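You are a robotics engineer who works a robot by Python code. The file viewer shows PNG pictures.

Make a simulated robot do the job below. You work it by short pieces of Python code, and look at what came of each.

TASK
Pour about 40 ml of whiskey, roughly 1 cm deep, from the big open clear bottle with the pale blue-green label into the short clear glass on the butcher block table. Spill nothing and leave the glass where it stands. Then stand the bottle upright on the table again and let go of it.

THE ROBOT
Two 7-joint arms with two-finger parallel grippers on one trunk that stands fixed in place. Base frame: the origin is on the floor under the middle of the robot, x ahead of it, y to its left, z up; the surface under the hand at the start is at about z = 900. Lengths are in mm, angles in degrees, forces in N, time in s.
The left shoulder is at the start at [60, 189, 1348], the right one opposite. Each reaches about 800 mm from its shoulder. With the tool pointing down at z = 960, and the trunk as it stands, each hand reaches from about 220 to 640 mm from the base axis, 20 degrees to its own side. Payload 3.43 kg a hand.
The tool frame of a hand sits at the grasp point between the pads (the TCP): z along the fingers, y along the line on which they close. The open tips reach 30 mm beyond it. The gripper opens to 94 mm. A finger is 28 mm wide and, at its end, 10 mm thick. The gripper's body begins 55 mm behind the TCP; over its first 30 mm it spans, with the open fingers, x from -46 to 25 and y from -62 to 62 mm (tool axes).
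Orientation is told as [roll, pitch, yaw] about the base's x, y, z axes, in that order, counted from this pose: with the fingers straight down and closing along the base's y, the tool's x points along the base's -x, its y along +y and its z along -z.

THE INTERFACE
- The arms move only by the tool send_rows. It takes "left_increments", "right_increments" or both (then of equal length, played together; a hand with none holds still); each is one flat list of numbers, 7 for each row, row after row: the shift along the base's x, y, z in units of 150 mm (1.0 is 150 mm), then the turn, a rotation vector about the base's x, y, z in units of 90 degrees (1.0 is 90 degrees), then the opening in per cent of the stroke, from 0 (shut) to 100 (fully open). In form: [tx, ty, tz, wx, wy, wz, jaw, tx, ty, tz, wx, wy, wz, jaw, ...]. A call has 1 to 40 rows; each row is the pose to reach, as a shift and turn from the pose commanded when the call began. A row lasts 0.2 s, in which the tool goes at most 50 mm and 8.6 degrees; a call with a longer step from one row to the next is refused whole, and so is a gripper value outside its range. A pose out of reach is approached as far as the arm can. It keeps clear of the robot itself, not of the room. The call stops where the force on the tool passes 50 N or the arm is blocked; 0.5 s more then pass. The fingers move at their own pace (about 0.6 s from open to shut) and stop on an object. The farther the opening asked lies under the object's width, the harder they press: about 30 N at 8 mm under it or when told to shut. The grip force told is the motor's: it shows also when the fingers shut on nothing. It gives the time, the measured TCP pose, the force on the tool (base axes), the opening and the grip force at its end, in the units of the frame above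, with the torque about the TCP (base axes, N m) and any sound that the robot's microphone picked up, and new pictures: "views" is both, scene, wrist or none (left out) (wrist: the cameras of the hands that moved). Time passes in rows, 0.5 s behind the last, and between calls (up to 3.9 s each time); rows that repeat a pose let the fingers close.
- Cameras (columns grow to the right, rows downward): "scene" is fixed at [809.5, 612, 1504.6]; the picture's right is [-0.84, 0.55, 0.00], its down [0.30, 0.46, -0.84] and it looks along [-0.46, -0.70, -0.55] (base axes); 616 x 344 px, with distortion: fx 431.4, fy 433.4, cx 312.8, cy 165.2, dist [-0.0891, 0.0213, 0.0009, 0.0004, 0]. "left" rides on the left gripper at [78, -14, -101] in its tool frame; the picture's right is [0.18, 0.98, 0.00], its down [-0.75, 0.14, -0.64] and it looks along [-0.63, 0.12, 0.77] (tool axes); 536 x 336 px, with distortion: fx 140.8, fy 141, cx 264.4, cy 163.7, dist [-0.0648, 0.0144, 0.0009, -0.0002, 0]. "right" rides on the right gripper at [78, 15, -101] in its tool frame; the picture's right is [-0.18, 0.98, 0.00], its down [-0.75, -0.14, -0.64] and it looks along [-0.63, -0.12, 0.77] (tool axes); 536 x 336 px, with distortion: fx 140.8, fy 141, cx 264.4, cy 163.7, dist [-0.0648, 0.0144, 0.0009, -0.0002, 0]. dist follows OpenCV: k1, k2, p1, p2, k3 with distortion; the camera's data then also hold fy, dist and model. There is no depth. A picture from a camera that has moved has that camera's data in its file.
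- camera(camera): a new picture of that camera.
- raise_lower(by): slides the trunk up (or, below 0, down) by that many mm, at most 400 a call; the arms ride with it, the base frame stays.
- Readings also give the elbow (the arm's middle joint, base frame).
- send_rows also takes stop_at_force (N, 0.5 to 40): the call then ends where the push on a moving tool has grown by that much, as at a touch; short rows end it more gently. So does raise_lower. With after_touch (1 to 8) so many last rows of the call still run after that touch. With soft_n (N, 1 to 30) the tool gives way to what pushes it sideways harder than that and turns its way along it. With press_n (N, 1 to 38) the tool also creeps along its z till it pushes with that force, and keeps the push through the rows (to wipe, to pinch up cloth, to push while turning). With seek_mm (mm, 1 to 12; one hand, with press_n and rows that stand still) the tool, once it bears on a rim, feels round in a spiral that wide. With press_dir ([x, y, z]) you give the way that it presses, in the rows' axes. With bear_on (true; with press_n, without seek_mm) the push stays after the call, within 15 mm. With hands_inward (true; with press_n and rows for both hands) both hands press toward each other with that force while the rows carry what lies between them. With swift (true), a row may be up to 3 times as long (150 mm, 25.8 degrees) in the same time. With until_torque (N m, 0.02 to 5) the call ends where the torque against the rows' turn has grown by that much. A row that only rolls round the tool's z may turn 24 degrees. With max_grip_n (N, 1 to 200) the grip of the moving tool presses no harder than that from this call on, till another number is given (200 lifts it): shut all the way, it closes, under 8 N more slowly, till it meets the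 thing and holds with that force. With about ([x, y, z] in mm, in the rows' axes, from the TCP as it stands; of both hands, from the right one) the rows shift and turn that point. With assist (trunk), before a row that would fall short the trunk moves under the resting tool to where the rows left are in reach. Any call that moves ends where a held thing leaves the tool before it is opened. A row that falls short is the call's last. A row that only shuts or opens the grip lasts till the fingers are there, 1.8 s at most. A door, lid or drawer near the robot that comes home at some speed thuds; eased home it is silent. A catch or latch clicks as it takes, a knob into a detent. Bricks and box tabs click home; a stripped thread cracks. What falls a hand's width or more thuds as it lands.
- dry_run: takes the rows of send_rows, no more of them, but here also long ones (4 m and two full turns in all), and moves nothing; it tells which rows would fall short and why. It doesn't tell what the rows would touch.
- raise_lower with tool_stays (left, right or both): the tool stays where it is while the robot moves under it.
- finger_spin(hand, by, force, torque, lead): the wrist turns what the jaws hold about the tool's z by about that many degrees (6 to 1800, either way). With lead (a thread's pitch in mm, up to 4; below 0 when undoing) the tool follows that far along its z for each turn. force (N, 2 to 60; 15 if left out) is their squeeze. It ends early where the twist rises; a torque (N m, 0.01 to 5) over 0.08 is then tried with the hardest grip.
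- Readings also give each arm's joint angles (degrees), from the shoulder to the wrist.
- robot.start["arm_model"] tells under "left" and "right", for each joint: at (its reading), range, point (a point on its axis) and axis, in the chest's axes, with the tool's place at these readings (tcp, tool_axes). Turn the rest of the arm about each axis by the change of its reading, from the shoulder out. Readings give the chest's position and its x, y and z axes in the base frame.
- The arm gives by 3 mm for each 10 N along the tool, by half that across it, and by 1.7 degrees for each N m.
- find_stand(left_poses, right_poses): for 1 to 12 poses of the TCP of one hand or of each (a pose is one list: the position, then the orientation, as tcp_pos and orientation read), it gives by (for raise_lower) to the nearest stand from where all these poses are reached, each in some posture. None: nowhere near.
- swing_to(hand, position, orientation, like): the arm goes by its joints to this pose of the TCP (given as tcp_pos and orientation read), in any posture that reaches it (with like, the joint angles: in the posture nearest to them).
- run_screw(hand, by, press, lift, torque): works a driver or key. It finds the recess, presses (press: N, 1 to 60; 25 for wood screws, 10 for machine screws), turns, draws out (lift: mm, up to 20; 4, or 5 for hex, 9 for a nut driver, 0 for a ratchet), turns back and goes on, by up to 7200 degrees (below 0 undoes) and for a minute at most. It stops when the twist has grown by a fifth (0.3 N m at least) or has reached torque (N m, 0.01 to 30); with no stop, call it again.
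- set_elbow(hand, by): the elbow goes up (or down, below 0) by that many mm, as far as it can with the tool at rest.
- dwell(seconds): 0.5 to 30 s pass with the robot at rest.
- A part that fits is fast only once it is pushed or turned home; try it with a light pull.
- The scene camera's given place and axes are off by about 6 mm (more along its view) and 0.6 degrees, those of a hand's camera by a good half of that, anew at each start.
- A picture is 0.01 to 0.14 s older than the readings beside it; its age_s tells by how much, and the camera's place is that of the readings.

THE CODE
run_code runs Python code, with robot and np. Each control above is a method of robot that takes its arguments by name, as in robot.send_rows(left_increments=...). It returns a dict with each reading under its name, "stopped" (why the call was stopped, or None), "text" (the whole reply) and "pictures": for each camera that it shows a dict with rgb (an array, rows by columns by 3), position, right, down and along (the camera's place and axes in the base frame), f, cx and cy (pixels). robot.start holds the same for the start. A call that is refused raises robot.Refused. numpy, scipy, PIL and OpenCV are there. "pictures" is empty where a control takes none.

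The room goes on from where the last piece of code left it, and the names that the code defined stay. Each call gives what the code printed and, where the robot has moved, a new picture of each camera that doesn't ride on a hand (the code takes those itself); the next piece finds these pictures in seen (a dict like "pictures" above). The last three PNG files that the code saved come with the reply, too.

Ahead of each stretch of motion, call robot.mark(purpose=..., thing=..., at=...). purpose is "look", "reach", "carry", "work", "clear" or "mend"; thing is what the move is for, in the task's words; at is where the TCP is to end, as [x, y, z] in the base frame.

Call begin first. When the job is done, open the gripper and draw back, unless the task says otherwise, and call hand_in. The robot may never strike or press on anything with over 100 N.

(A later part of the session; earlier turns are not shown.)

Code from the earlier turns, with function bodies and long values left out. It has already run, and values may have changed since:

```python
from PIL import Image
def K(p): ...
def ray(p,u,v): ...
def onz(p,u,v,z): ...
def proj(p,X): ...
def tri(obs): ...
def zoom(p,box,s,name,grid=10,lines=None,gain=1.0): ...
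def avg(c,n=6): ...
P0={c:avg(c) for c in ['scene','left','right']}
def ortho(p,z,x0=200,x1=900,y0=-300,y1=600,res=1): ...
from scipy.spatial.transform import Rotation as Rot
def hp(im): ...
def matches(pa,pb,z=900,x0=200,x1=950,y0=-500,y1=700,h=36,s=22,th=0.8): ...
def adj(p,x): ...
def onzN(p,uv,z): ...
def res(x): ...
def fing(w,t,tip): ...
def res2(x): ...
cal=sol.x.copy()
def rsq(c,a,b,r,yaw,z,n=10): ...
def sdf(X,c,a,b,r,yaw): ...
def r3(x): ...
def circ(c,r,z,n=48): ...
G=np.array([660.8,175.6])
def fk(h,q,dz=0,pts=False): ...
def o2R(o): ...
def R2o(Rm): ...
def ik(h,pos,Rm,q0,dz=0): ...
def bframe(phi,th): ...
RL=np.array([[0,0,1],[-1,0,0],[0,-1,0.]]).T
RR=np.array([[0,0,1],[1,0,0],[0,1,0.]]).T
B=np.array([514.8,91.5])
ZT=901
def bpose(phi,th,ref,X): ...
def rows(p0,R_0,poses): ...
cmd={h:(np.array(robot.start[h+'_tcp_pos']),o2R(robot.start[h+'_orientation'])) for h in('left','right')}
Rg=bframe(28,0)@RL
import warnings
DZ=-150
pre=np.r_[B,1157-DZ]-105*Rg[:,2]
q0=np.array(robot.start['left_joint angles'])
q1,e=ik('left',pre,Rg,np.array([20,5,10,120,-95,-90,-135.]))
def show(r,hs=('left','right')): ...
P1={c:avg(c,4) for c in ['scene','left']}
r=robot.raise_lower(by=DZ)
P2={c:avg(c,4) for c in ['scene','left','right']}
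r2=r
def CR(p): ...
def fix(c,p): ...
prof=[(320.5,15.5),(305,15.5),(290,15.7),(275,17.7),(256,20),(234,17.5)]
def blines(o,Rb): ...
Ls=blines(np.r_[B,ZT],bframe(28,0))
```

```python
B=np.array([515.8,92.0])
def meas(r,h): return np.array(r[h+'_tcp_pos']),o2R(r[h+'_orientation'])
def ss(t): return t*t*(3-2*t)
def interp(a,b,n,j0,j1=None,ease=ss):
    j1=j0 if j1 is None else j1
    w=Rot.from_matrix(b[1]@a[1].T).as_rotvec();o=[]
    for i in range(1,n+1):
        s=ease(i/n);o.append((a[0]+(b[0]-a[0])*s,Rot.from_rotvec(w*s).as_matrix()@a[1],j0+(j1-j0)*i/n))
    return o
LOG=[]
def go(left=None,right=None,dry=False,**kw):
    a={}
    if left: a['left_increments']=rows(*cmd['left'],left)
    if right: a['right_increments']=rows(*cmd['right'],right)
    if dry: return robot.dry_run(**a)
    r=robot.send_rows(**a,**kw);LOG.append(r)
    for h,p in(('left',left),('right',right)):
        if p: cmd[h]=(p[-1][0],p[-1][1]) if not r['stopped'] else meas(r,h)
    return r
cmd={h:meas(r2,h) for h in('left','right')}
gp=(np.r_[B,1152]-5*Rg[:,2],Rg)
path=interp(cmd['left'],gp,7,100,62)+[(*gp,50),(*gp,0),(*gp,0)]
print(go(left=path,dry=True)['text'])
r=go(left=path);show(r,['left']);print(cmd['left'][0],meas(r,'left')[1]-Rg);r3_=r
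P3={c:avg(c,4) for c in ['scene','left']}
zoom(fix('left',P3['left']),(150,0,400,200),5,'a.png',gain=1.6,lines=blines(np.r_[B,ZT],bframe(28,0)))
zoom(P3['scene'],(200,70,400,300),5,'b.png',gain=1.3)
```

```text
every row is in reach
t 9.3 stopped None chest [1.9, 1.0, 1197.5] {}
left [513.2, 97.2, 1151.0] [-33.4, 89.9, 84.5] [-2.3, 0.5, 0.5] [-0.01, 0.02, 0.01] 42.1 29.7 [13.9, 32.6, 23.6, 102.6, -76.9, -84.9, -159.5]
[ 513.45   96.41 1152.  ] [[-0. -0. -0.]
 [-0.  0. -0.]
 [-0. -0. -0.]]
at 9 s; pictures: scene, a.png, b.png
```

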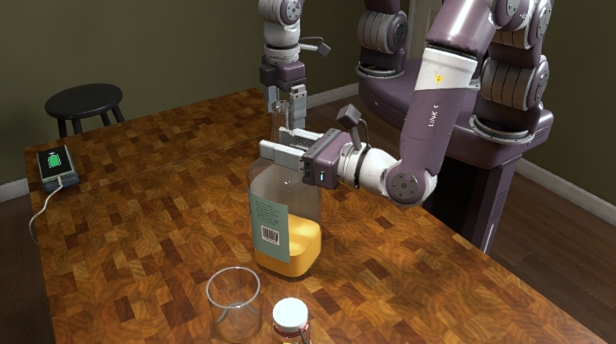

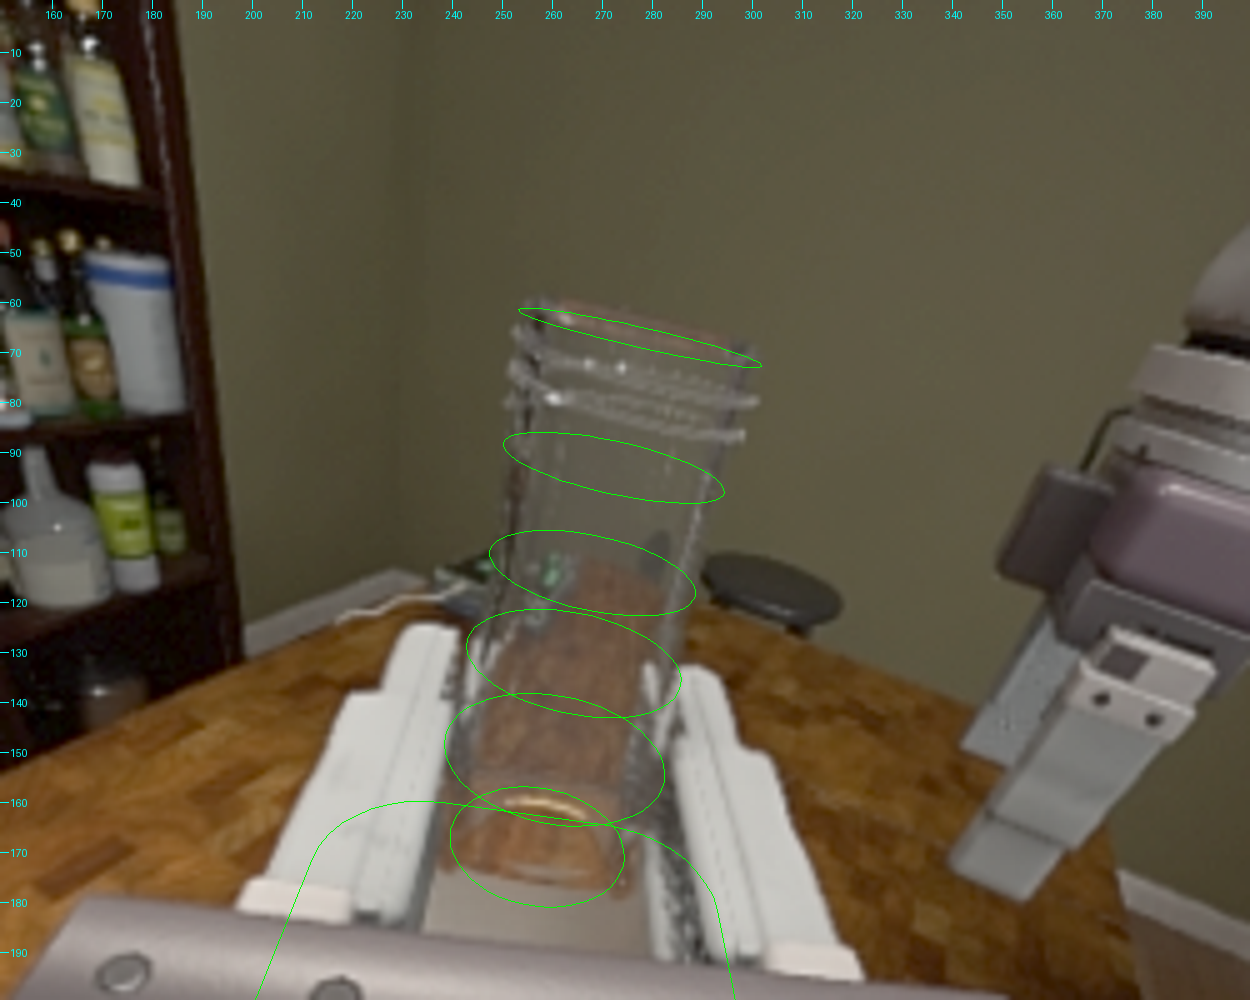

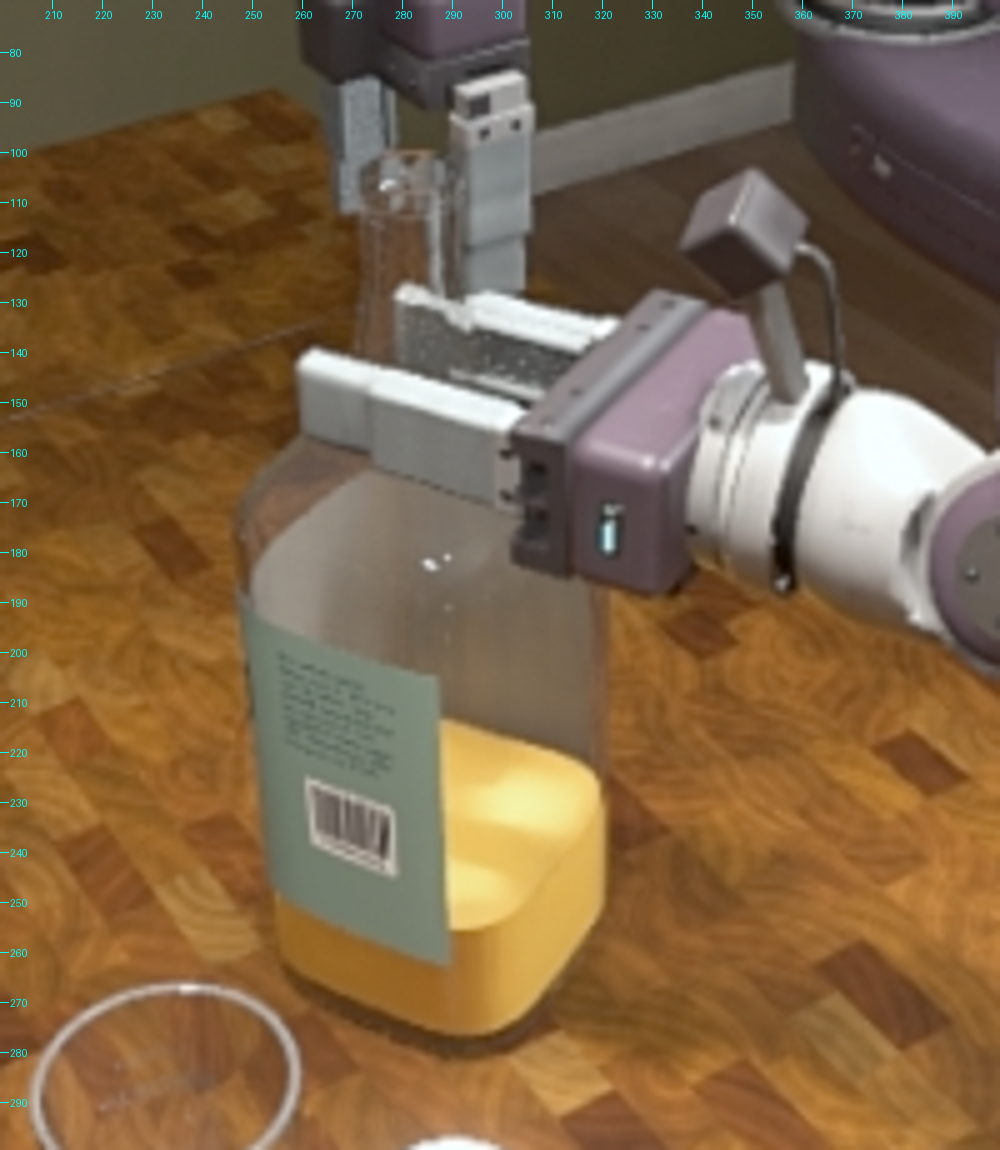

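```python
up=(gp[0]+[0,0,55],Rg)
robot.mark(purpose='carry',thing='whiskey bottle',at=up[0].tolist())
r=go(left=interp(cmd['left'],up,7,0));print(r['text']);r4=r
P4={c:avg(c,4) for c in ['scene','left','right']}
def inv(T): return (-T[1].T@T[0],T[1].T)
def mul(A,Bb): return (A[0]+A[1]@Bb[0],A[1]@Bb[1])
HB=mul(inv(meas(r3_,'left')),(np.r_[B,ZT],bframe(28,0)));print(HB)
Tb=mul(meas(r,'left'),HB)
zoom(fix('left',P4['left']),(150,0,400,200),5,'a.png',gain=1.6,lines=blines(*Tb))
zoom(fix('scene',P4['scene']),(200,50,400,300),5,'b.png',gain=1.3,lines=blines(*Tb))
```

```text
time_s: 11.2
left_tcp_pos: [515.0, 98.1, 1206.9]
left_orientation: [-56.0, 89.5, 61.8]
left_force: [0.7, 0.3, -13.5]
left_torque: [0.04, 0.01, -0.04]
left_finger_gap: 40.2
left_grasp_force: 30.2
left_joint angles: [14.0, 24.8, 20.8, 105.3, -77.8, -83.1, -152.2]
left_elbow: [255.5, 237.6, 1428.7]
right_tcp_pos: [399.6, -105.6, 1106.6]
right_orientation: [0.0, 0.2, 0.1]
right_force: [0.4, -0.2, 0.2]
right_torque: [0.01, 0.0, 0.01]
right_finger_gap: 93.9
right_grasp_force: 0.1
right_joint angles: [-13.7, 13.5, 10.6, 111.7, 0.0, 44.2, 13.7]
right_elbow: [188.7, -155.9, 1483.1]
left joints allow a turn about the tool's z of: [20.0, -320.0]
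trunk travel left (down, up): [-770.0, 220.0]
chest position: [3.6, 1.0, 1197.4]
chest axes: [[1.0, 0.0, -0.0029], [0.0, 1.0, -0.0006], [0.0029, 0.0006, 1.0]]
(array([-249.99,    0.38,    6.18]), array([[-0., -0.,  1.],
       [-1.,  0., -0.],
       [-0., -1., -0.]]))
at 11 s; pictures: scene, a.png, b.png
```

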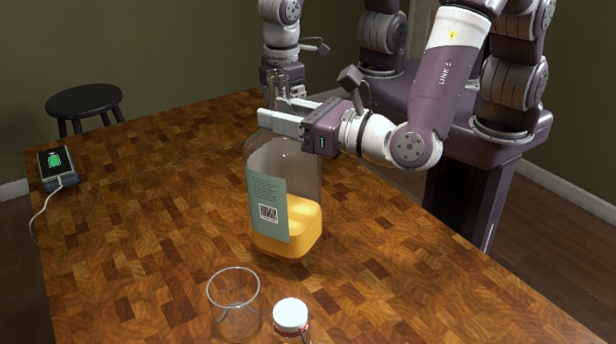

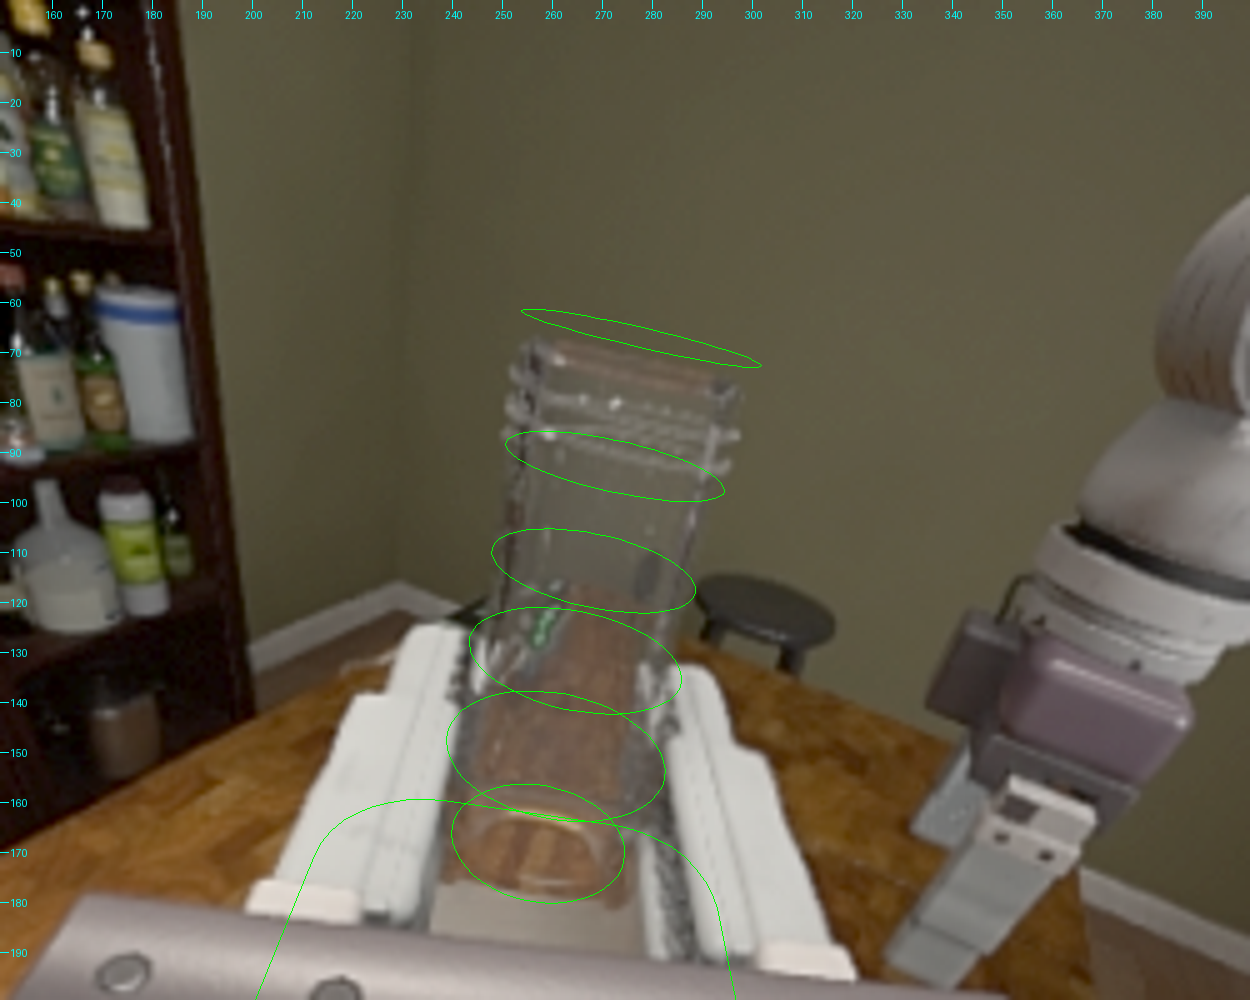

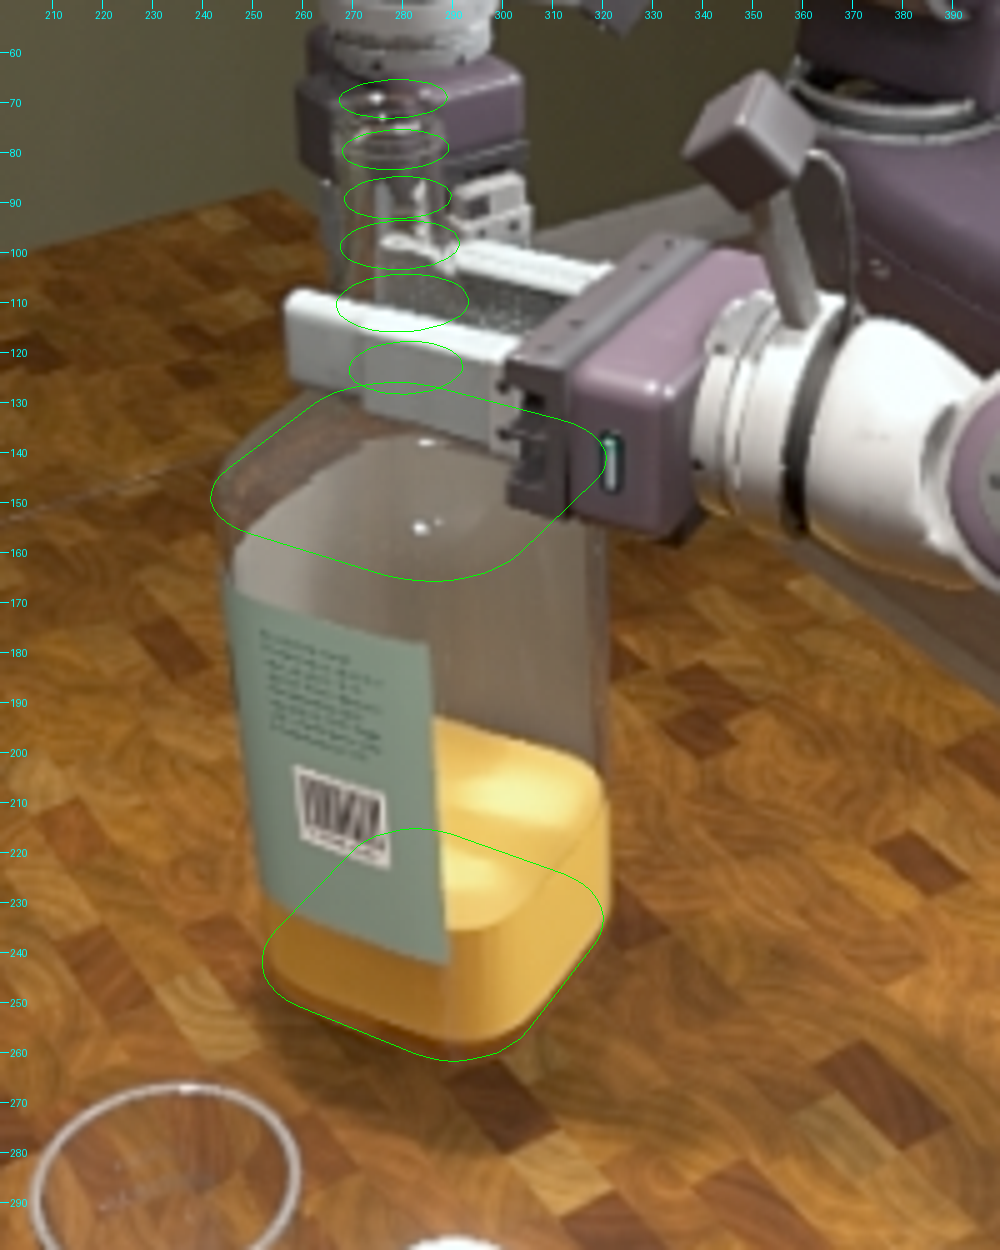

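```python
Pa=avg('left',3)
r=robot.dwell(seconds=1.0);show(r);r5=r
Pb=avg('left',3)
ims=[np.array(zoom(p,(230,50,320,190),5,'t.png',gain=1.6)) for p in(P3['left'],P4['left'],Pa,Pb)]
Image.fromarray(np.hstack(ims)).save('t.png')
```

```text
t 12.2 stopped None chest [3.5, 1.0, 1197.5] {}
left [514.7, 98.2, 1206.6] [-51.9, 89.6, 66.2] [-1.0, -0.2, -12.9] [0.03, 0.02, 0.03] 40.2 30.0 [14.1, 24.9, 20.8, 105.4, -77.8, -83.1, -152.2]
right [399.4, -105.6, 1106.6] [0.0, 0.2, 0.1] [-0.2, -0.3, 0.5] [-0.01, 0.01, 0.0] 93.9 0.1 [-13.7, 13.5, 10.6, 111.7, 0.0, 44.2, 13.7]
at 12 s; pictures: scene, t.png
```

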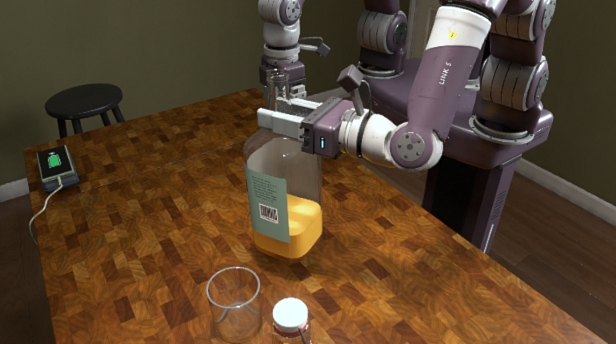

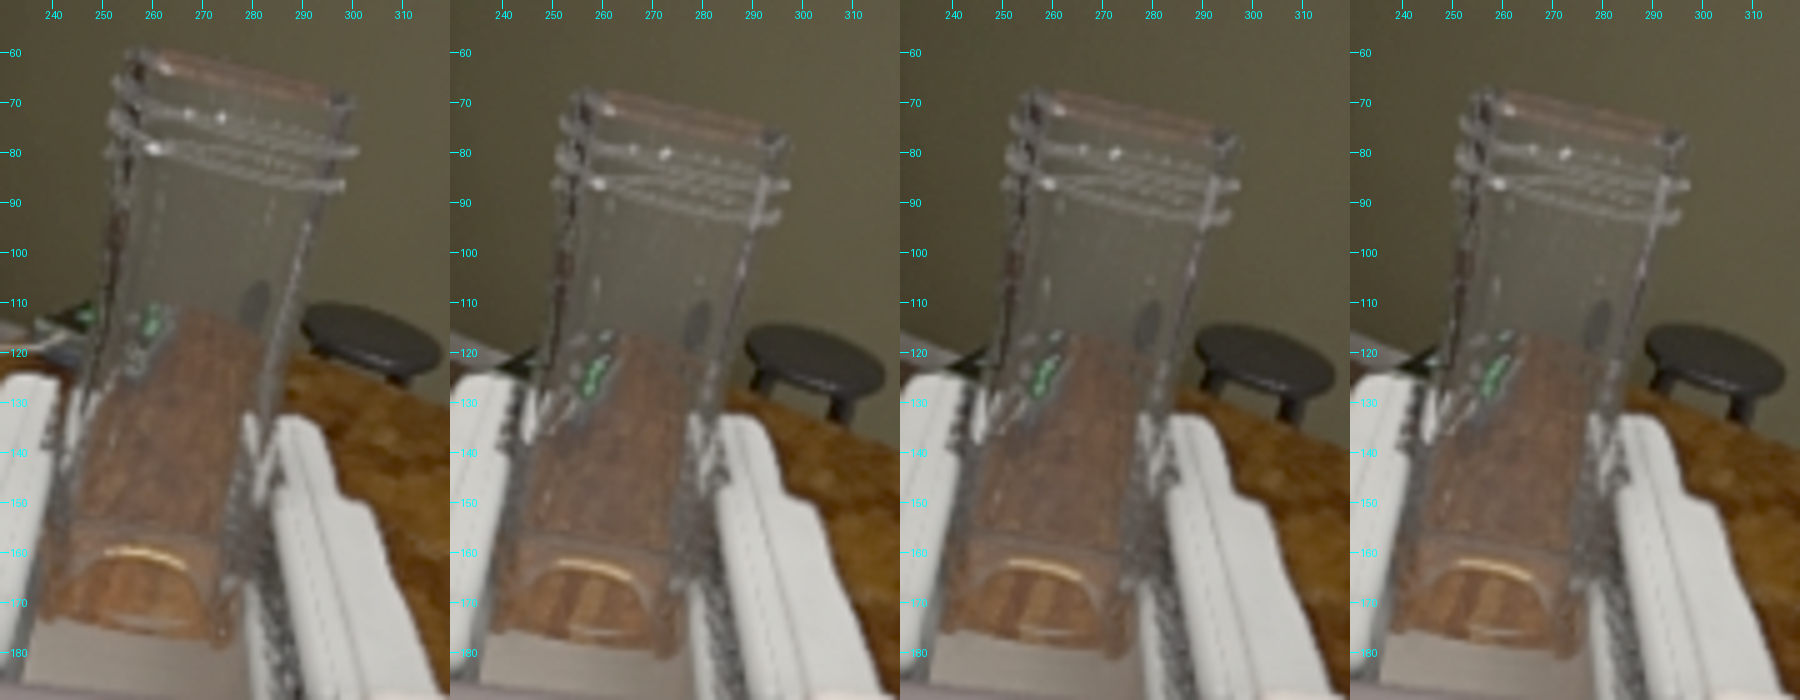

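```python
p=fix('left',P3['left']);Tl=meas(r3_,'left')
for uv in [(287,132.5),(292.5,134.5),(297,149),(303,151),(316,190),(322,192),(302,190),(241,125),(231,124.5),(226,138),(219,138),(203,176),(226,182)]:
    d=Tl[1].T@ray(p,*uv);o=Tl[1].T@(p['position']-Tl[0]);print(uv,o+d*(14-o[0])/d[0])
# mouth in the hand
p=fix('left',Pb);Tl=meas(r5,'left');Sn=fix('scene',avg('scene',4))
d=Tl[1].T@ray(p,275.3,72);o=Tl[1].T@(p['position']-Tl[0]);print('mouth in tool',o+d*(7-o[2])/d[2],o)
PHI=28;f0,l0=bframe(PHI,0)[:,0],bframe(PHI,0)[:,1]
LIP=np.array([11,0,321.]);SUP=np.array([53.5,0,45.])
o,Rb=bpose(PHI,93.5,LIP,np.r_[G,1017]-10*f0);Fc=o+Rb@SUP;print('fulcrum',Fc)
def hands(Tb,off=0):
    o,Rb=Tb;return (o+Rb@[0,6,255],Rb@RL),(o+Rb@[53.5+15+off,-14,45],Rb@RR)
T0=bpose(PHI,0,SUP,Fc+[0,0,4]+25*f0);hl,hr=hands(T0,3);print(hl[0],hr[0])
preR=hr[0]-95*l0+8*f0+[0,0,8]
q0=np.array(r5['right_joint angles'])
q1,e=ik('right',preR,hr[1],np.array([-5,60,28,62,-108,-100,-153.]),DZ);print(preR,q1,e,R2o(hr[1]))
HP=np.array([[x,y,z] for x in(-14,14) for y in(-60,60) for z in(30,)]+[[x,y,-55] for x in(-46,25) for y in(-62,62)]+[[100,15,-101]])
for s in np.linspace(0,1,11):
    p,r,ps=fk('right',q0+(q1-q0)*s,DZ,True);W=HP@r.T+p
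    print(p.round(),r[:,2],'minz',W[:,2].min().round(),'bottle gap',sdf(W,B,108,108,29,28).min().round())
```

```text
(287, 132.5) [14.   25.72 32.91]
(292.5, 134.5) [14.   31.3  30.56]
(297, 149) [14.   31.21  4.12]
(303, 151) [14.   36.46  2.45]
(316, 190) [ 14.    35.77 -41.21]
(322, 192) [ 14.    39.63 -42.31]
(302, 190) [ 14.   25.9 -42.6]
(241, 125) [ 14.   -21.79  32.24]
(231, 124.5) [ 14.   -31.26  29.81]
(226, 138) [ 14.   -30.6    3.84]
(219, 138) [ 14.   -35.98   2.22]
(203, 176) [ 14.   -34.61 -41.31]
(226, 182) [ 14.   -20.7  -43.63]
mouth in tool [67.28 -0.69  7.  ] [  77.76  -10.08 -100.04]
fulcrum [406.44  40.35 991.43]
[ 378.46   32.27 1205.43] [450.98  48.18 995.43]
[ 502.64  -31.94 1003.43] [   2.57   87.34    8.17   35.88 -111.33 -112.44 -135.6 ] 0.005593166576107576 [62. 90.  0.]
[ 397. -107. 1109.] [ 0.  0. -1.] minz 1079.0 bottle gap 91.0
[ 496. -115. 1101.] [ 0.3  -0.03 -0.95] minz 1060.0 bottle gap 68.0
[ 583. -110. 1104.] [ 0.55  0.02 -0.83] minz 1050.0 bottle gap 71.0
[ 652.  -92. 1112.] [ 0.73  0.14 -0.67] minz 1048.0 bottle gap 87.0
[ 695.  -63. 1119.] [ 0.8   0.33 -0.5 ] minz 1050.0 bottle gap 105.0
[ 712.  -30. 1118.] [ 0.77  0.54 -0.34] minz 1050.0 bottle gap 104.0
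[ 702.   -0. 1109.] [ 0.63  0.75 -0.22] minz 1044.0 bottle gap 71.0
[ 670.   18. 1089.] [ 0.4   0.91 -0.14] minz 1021.0 bottle gap 56.0
[ 621.   20. 1061.] [ 0.11  0.99 -0.09] minz 998.0 bottle gap -1.0
[ 562.    3. 1031.] [-0.19  0.98 -0.05] minz 976.0 bottle gap 6.0
[ 503.  -32. 1003.] [-0.47  0.88 -0.  ] minz 957.0 bottle gap 19.0
at 12 s; pictures: none, as the robot has not moved
```

```python
Fs=Fc+[0,0,4]+12*f0
T0=bpose(PHI,0,SUP,Fs);hl,hr=hands(T0,3)
preR=np.array([462,-85,1020.]);preRR=bframe(-2,0)@RR
q1,e=ik('right',preR,preRR,np.array([10,50,30,75,-105,-100,-153.]),DZ);print(q1,e,R2o(preRR))
for s in np.linspace(0,1,11):
    p,r,ps=fk('right',q0+(q1-q0)*s,DZ,True);W=HP@r.T+p
    print(p.round(),r[:,2],'minz',W[:,2].min().round(),'bottle gap',sdf(W,B,108,108,29,28).min().round())
N=18
pl=interp(cmd['left'],hl,13,0)+[(*hl,0)]*(N-13)
def rpath(a):
    pr=interp(a,hr,N,0);out=[]
    c1=hr[0]-70*l0+22*f0
    for i,(p,Rm,j) in enumerate(pr):
        s=ss((i+1)/N);out.append(((1-s)**2*a[0]+2*s*(1-s)*c1+s*s*hr[0],Rm,max(0,100-20*(i+1))))
    return out
pr=rpath((preR,preRR));q=q1
for a,b in zip(pl,pr):
    w=b[2]*.47
    W=np.array([[0,y,z] for y,z in[(w+10,30),(-w-10,30),(w+15,3),(-w-15,3),(-w-15,-20),(-w-19,-42),(-62,-55),(-40,-55),(0,-55)]])@b[1].T+b[0]
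    q,e=ik('right',b[0],b[1],q,DZ)
    print(b[0].round(),sdf(W,(a[0]-6*l0)[:2],107,107,29,28).min().round(1),q.round(),round(e,1))
```

```text
[  14.36   53.79   33.41   74.24 -101.75  -93.89 -161.78] 0.0003776730312720536 [92. 90.  0.]
[ 397. -107. 1109.] [ 0.  0. -1.] minz 1079.0 bottle gap 91.0
[ 461. -130. 1090.] [ 0.22 -0.05 -0.98] minz 1051.0 bottle gap 88.0
[ 518. -144. 1078.] [ 0.41 -0.04 -0.91] minz 1027.0 bottle gap 98.0
[ 564. -147. 1068.] [ 0.56  0.03 -0.83] minz 1009.0 bottle gap 117.0
[ 597. -140. 1059.] [ 0.66  0.15 -0.73] minz 996.0 bottle gap 142.0
[ 613. -125. 1049.] [ 0.7   0.32 -0.64] minz 982.0 bottle gap 122.0
[ 611. -107. 1038.] [ 0.67  0.51 -0.54] minz 972.0 bottle gap 103.0
[ 592.  -90. 1028.] [ 0.57  0.7  -0.43] minz 969.0 bottle gap 77.0
[ 558.  -78. 1020.] [ 0.42  0.85 -0.31] minz 971.0 bottle gap 52.0
[ 513.  -75. 1017.] [ 0.23  0.96 -0.17] minz 968.0 bottle gap 66.0
[ 462.  -85. 1020.] [0.03 1.   0.  ] minz 974.0 bottle gap 88.0
[ 463.  -84. 1020.] 83.1 [  14.   54.   33.   74. -102.  -94. -162.] 0.0
[ 464.  -80. 1018.] 75.2 [  13.   55.   33.   73. -102.  -94. -161.] 0.0
[ 466.  -74. 1016.] 63.7 [  12.   56.   32.   72. -102.  -94. -160.] 0.0
[ 468.  -66. 1014.] 50.0 [  11.   57.   31.   70. -102.  -95. -159.] 0.0
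[ 470.  -57. 1012.] 33.8 [  10.   59.   30.   69. -103.  -95. -158.] 0.0
[ 472.  -47. 1009.] 19.8 [   8.   60.   29.   67. -103.  -96. -157.] 0.0
[ 473.  -37. 1006.] 11.3 [   7.   62.   28.   65. -103.  -96. -156.] 0.0
[ 473.  -26. 1004.] 2.4 [   5.   64.   27.   63. -104.  -97. -155.] 0.0
[ 471.  -15. 1002.] -4.9 [   3.   66.   26.   61. -105.  -97. -153.] 0.0
[ 469.   -5. 1000.] -0.5 [   2.   67.   25.   59. -105.  -98. -152.] 0.0
[465.   5. 998.] 8.5 [   0.   68.   24.   58. -106.  -99. -152.] 0.0
[461.  14. 997.] 11.6 [  -1.   69.   24.   57. -107.  -99. -151.] 0.0
[456.  22. 996.] 10.2 [  -3.   70.   23.   56. -107. -100. -151.] 0.0
[451.  29. 996.] 7.6 [  -4.   70.   23.   56. -108. -100. -150.] 0.0
[447.  34. 996.] 5.9 [  -5.   71.   23.   55. -108. -101. -150.] 0.0
[443.  39. 995.] 4.5 [  -5.   71.   22.   55. -109. -101. -150.] 0.0
[440.  41. 995.] 3.4 [  -6.   71.   22.   55. -109. -101. -150.] 0.0
[440.  42. 995.] 3.0 [  -6.   71.   22.   55. -109. -101. -150.] 0.0
at 12 s; pictures: none, as the robot has not moved
```

```python
robot.mark(purpose='reach',thing='whiskey bottle',at=hr[0].tolist())
r=robot.swing_to(hand='right',position=preR.tolist(),orientation=[92,90,0],like=q1.tolist());show(r);r6=r
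cmd['right']=(preR,preRR)
N=21
pl=interp(cmd['left'],hl,13,0)+[(*hl,0)]*(N-13)
def rpath(a):
    e=lambda t: ss(t**1.6)
    pr=interp(a,hr,N,0,ease=e);out=[]
    c1=hr[0]-70*l0+22*f0
    for i,(p,Rm,j) in enumerate(pr):
        s=e((i+1)/N);out.append(((1-s)**2*a[0]+2*s*(1-s)*c1+s*s*hr[0],Rm,max(0,100-20*(i+1))))
    return out
pr=rpath(cmd['right']);gaps=[]
for a,b in zip(pl,pr):
    w=b[2]*.47
    W=np.array([[0,y,z] for y,z in[(w+10,30),(-w-10,30),(w+15,3),(-w-15,3),(-w-15,-20),(-w-19,-42),(-62,-55),(-40,-55),(0,-55)]])@b[1].T+b[0]
    gaps.append(sdf(W,(a[0]-6*l0)[:2],107,107,29,28).min())
print(np.array(gaps));print(go(pl,pr,dry=True)['text'])
```

```text
t 15.9 stopped None chest [3.7, -0.6, 1197.6] {}
left [514.8, 97.7, 1206.6] [-65.7, 89.5, 52.3] [-1.2, -1.0, -12.6] [-0.04, 0.02, 0.0] 40.0 28.8 [14.1, 24.6, 20.8, 105.5, -77.8, -83.2, -152.2]
right [460.8, -85.4, 1019.1] [-101.0, 89.7, 167.0] [0.3, 0.3, 0.6] [0.03, 0.01, -0.01] 93.9 0.1 [14.5, 52.1, 35.6, 73.7, -101.8, -94.0, -161.7]
[84.66 80.68 74.71 67.05 56.42 46.63 40.64 37.12 32.44 27.66 26.43 26.54
 24.87 21.73 19.47 15.65 10.76  7.44  5.41  3.71  3.  ]
every row is in reach
at 16 s; pictures: scene
```

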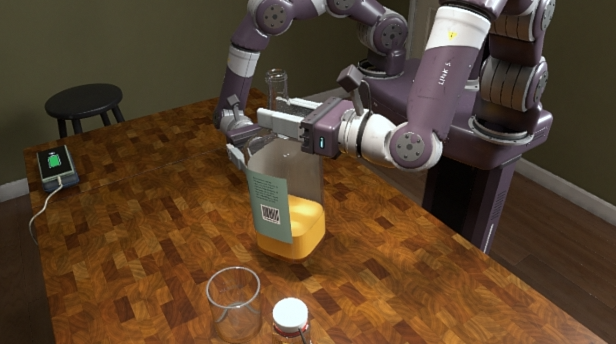

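```python
P6={c:avg(c,3) for c in ['scene','left','right']}
ims=[np.array(zoom(p,(230,50,320,190),5,'t.png',gain=1.6)) for p in(Pb,P6['left'])]
Image.fromarray(np.hstack(ims)).save('t.png')
HB=(np.array([-255,0,6.]),RL.T)
Tb=mul(meas(r6,'left'),HB)
ims=[np.array(zoom(p,(230,50,340,280),5,'a.png',gain=1.3,lines=blines(*Tb))) for p in(Sn,fix('scene',P6['scene']))]
Image.fromarray(np.hstack(ims)).save('a.png')
zoom(fix('right',P6['right']),(150,0,450,220),5,'b.png',gain=1.2,lines=blines(*Tb)+[circ(G,41,989.7),circ(G,37,901)])
```

```text
at 16 s; pictures: t.png, a.png, b.png
```

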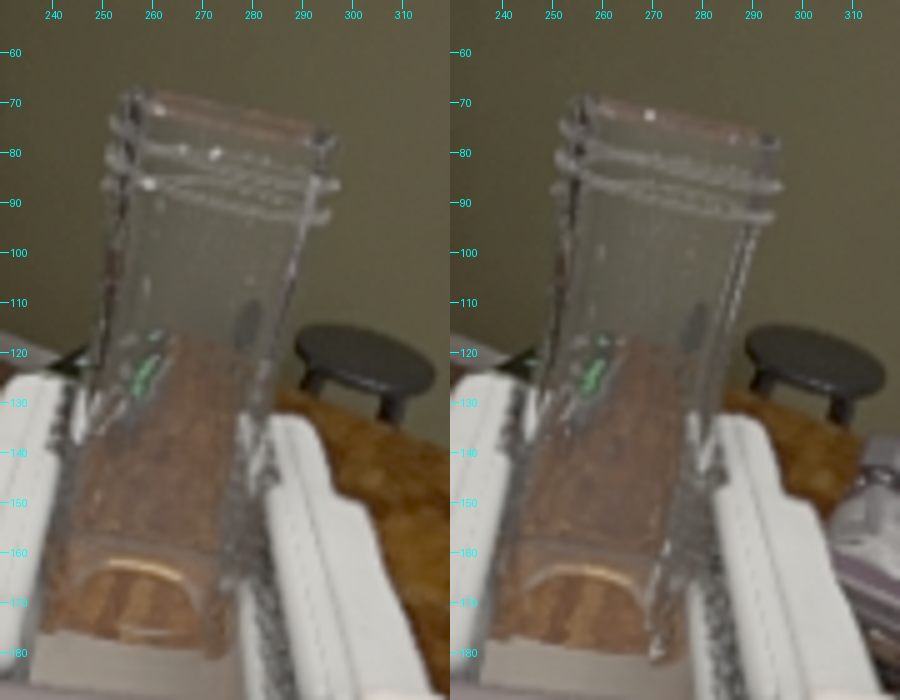

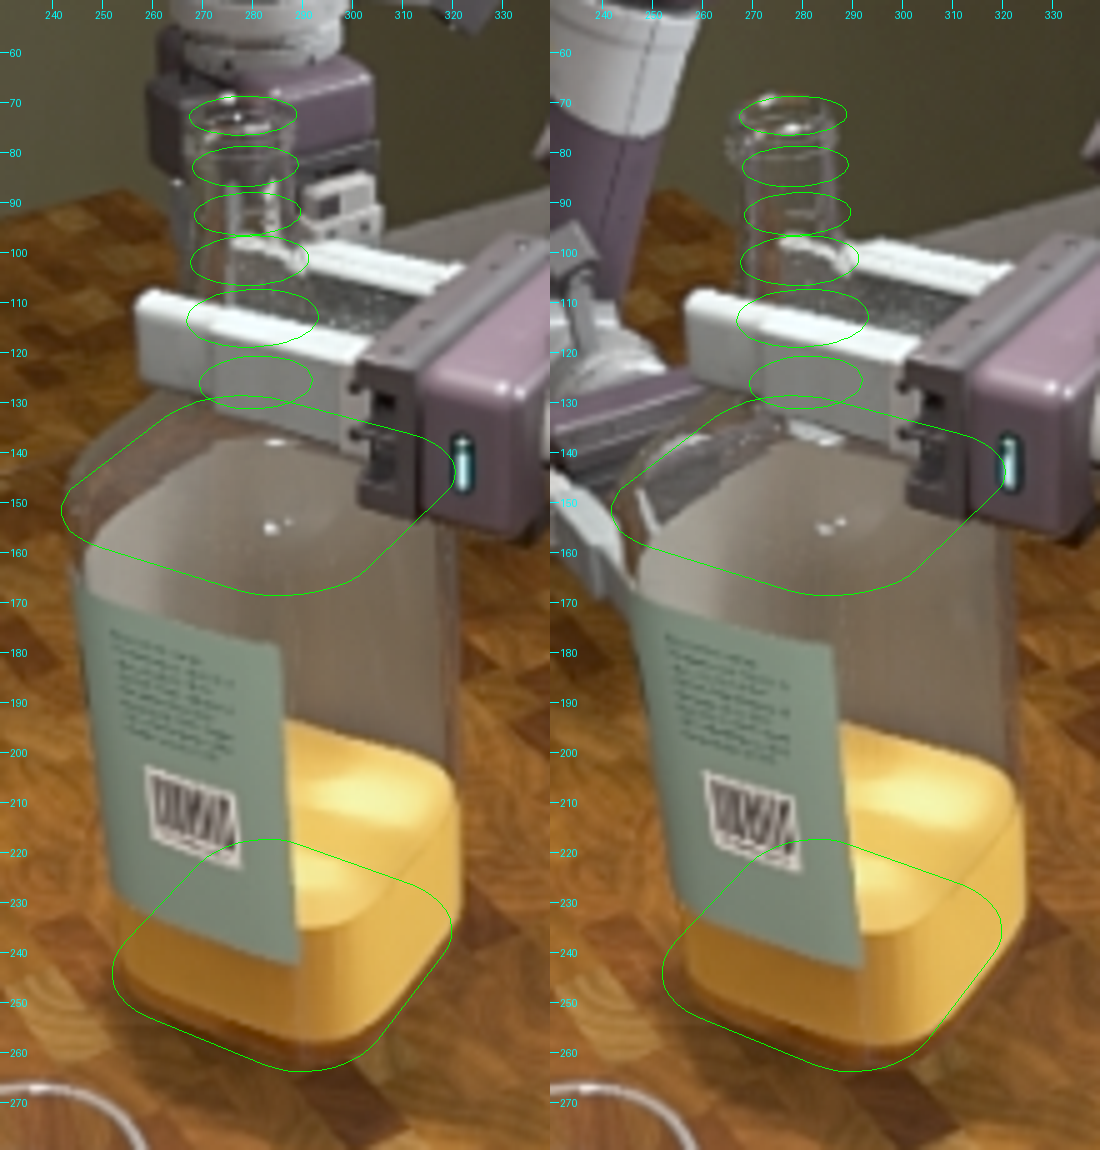

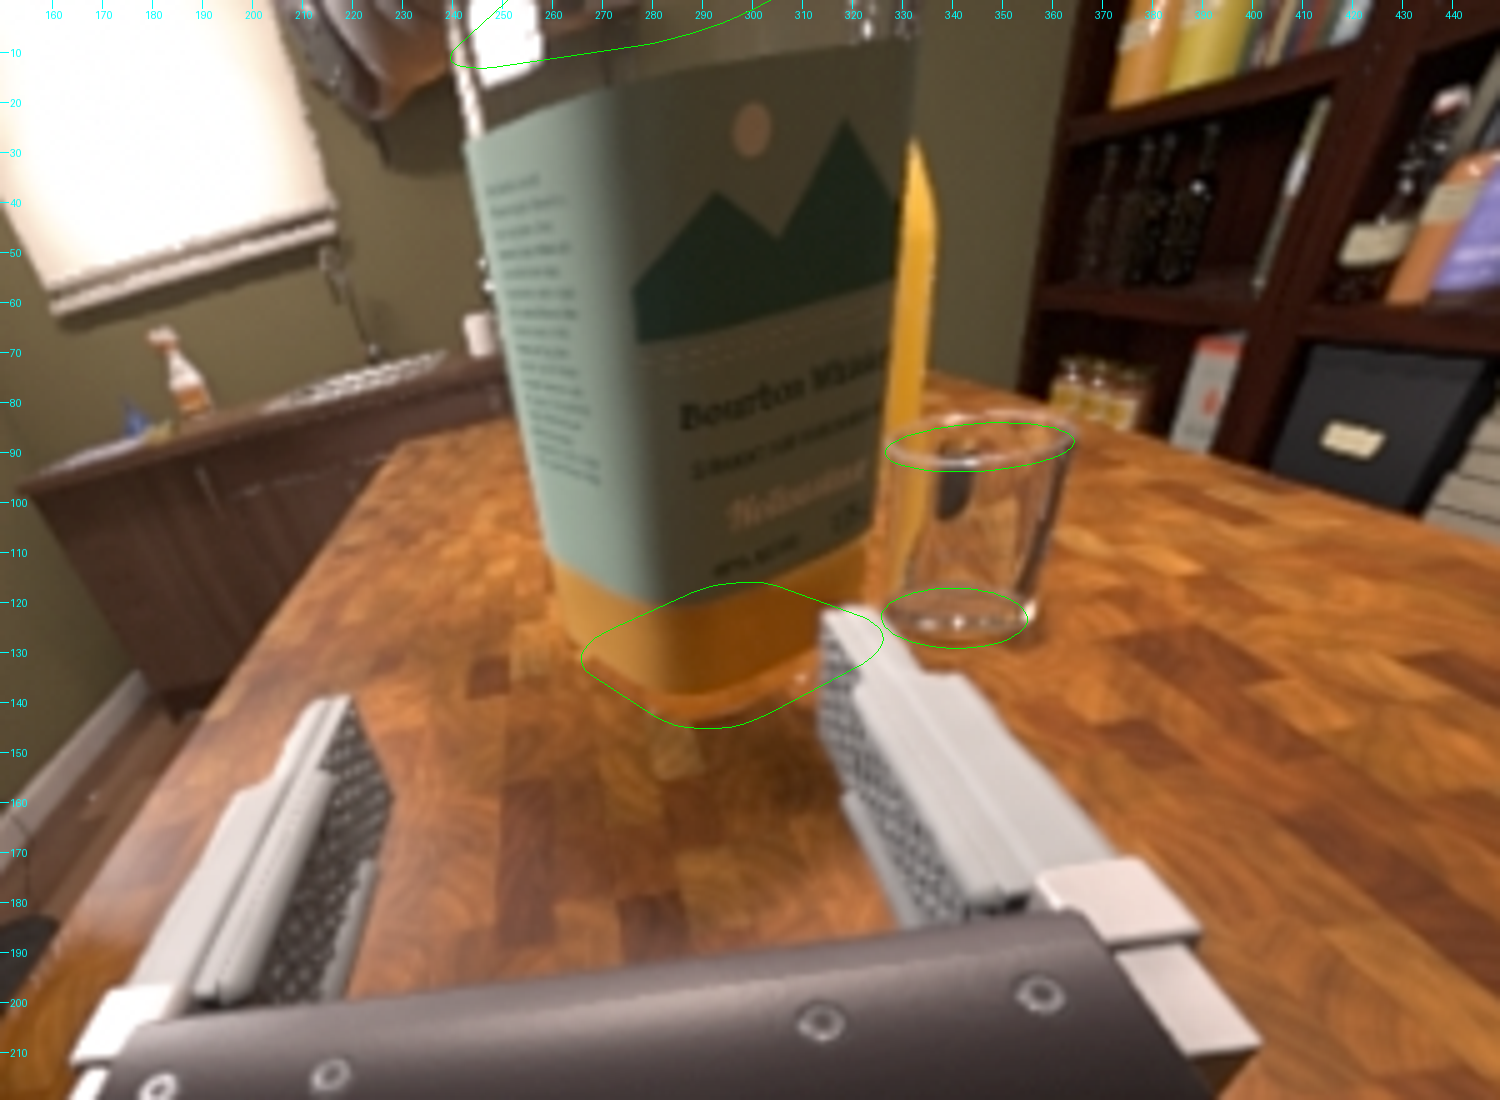

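```python
robot.mark(purpose='carry',thing='whiskey bottle',at=hl[0].tolist())
r=go(pl,pr);show(r);r7=r
P7={c:avg(c,3) for c in ['scene','left','right']}
def look(P,r,sbox=(200,20,480,344)):
    Tb=mul(meas(r,'left'),HB);GL=[circ(G,41,991),circ(G,38,901)]
    zoom(fix('scene',P['scene']),sbox,4,'a.png',gain=1.3,lines=blines(*Tb),grid=20)
    zoom(fix('left',P['left']),(0,0,400,230),4,'b.png',gain=1.5,lines=blines(*Tb)+GL,grid=20)
    zoom(fix('right',P['right']),(100,0,400,220),5,'c.png',gain=1.3,lines=blines(*Tb),grid=20)
look(P7,r)
```

```text
t 20.3 stopped None chest [3.7, -0.3, 1192.9] {}
left [367.8, 25.8, 1204.2] [-35.1, 89.7, 82.7] [0.3, -0.2, -12.5] [-0.04, 0.0, 0.03] 40.0 29.5 [5.0, 2.6, 31.1, 135.1, -67.7, -85.5, -170.0]
right [438.1, 43.0, 996.2] [-115.8, 89.8, -178.0] [0.4, 0.9, -1.0] [0.0, 0.01, -0.02] 0.3 23.3 [-6.0, 68.1, 24.8, 55.9, -108.8, -101.1, -150.6]
at 20 s; pictures: scene, a.png, b.png, c.png
```

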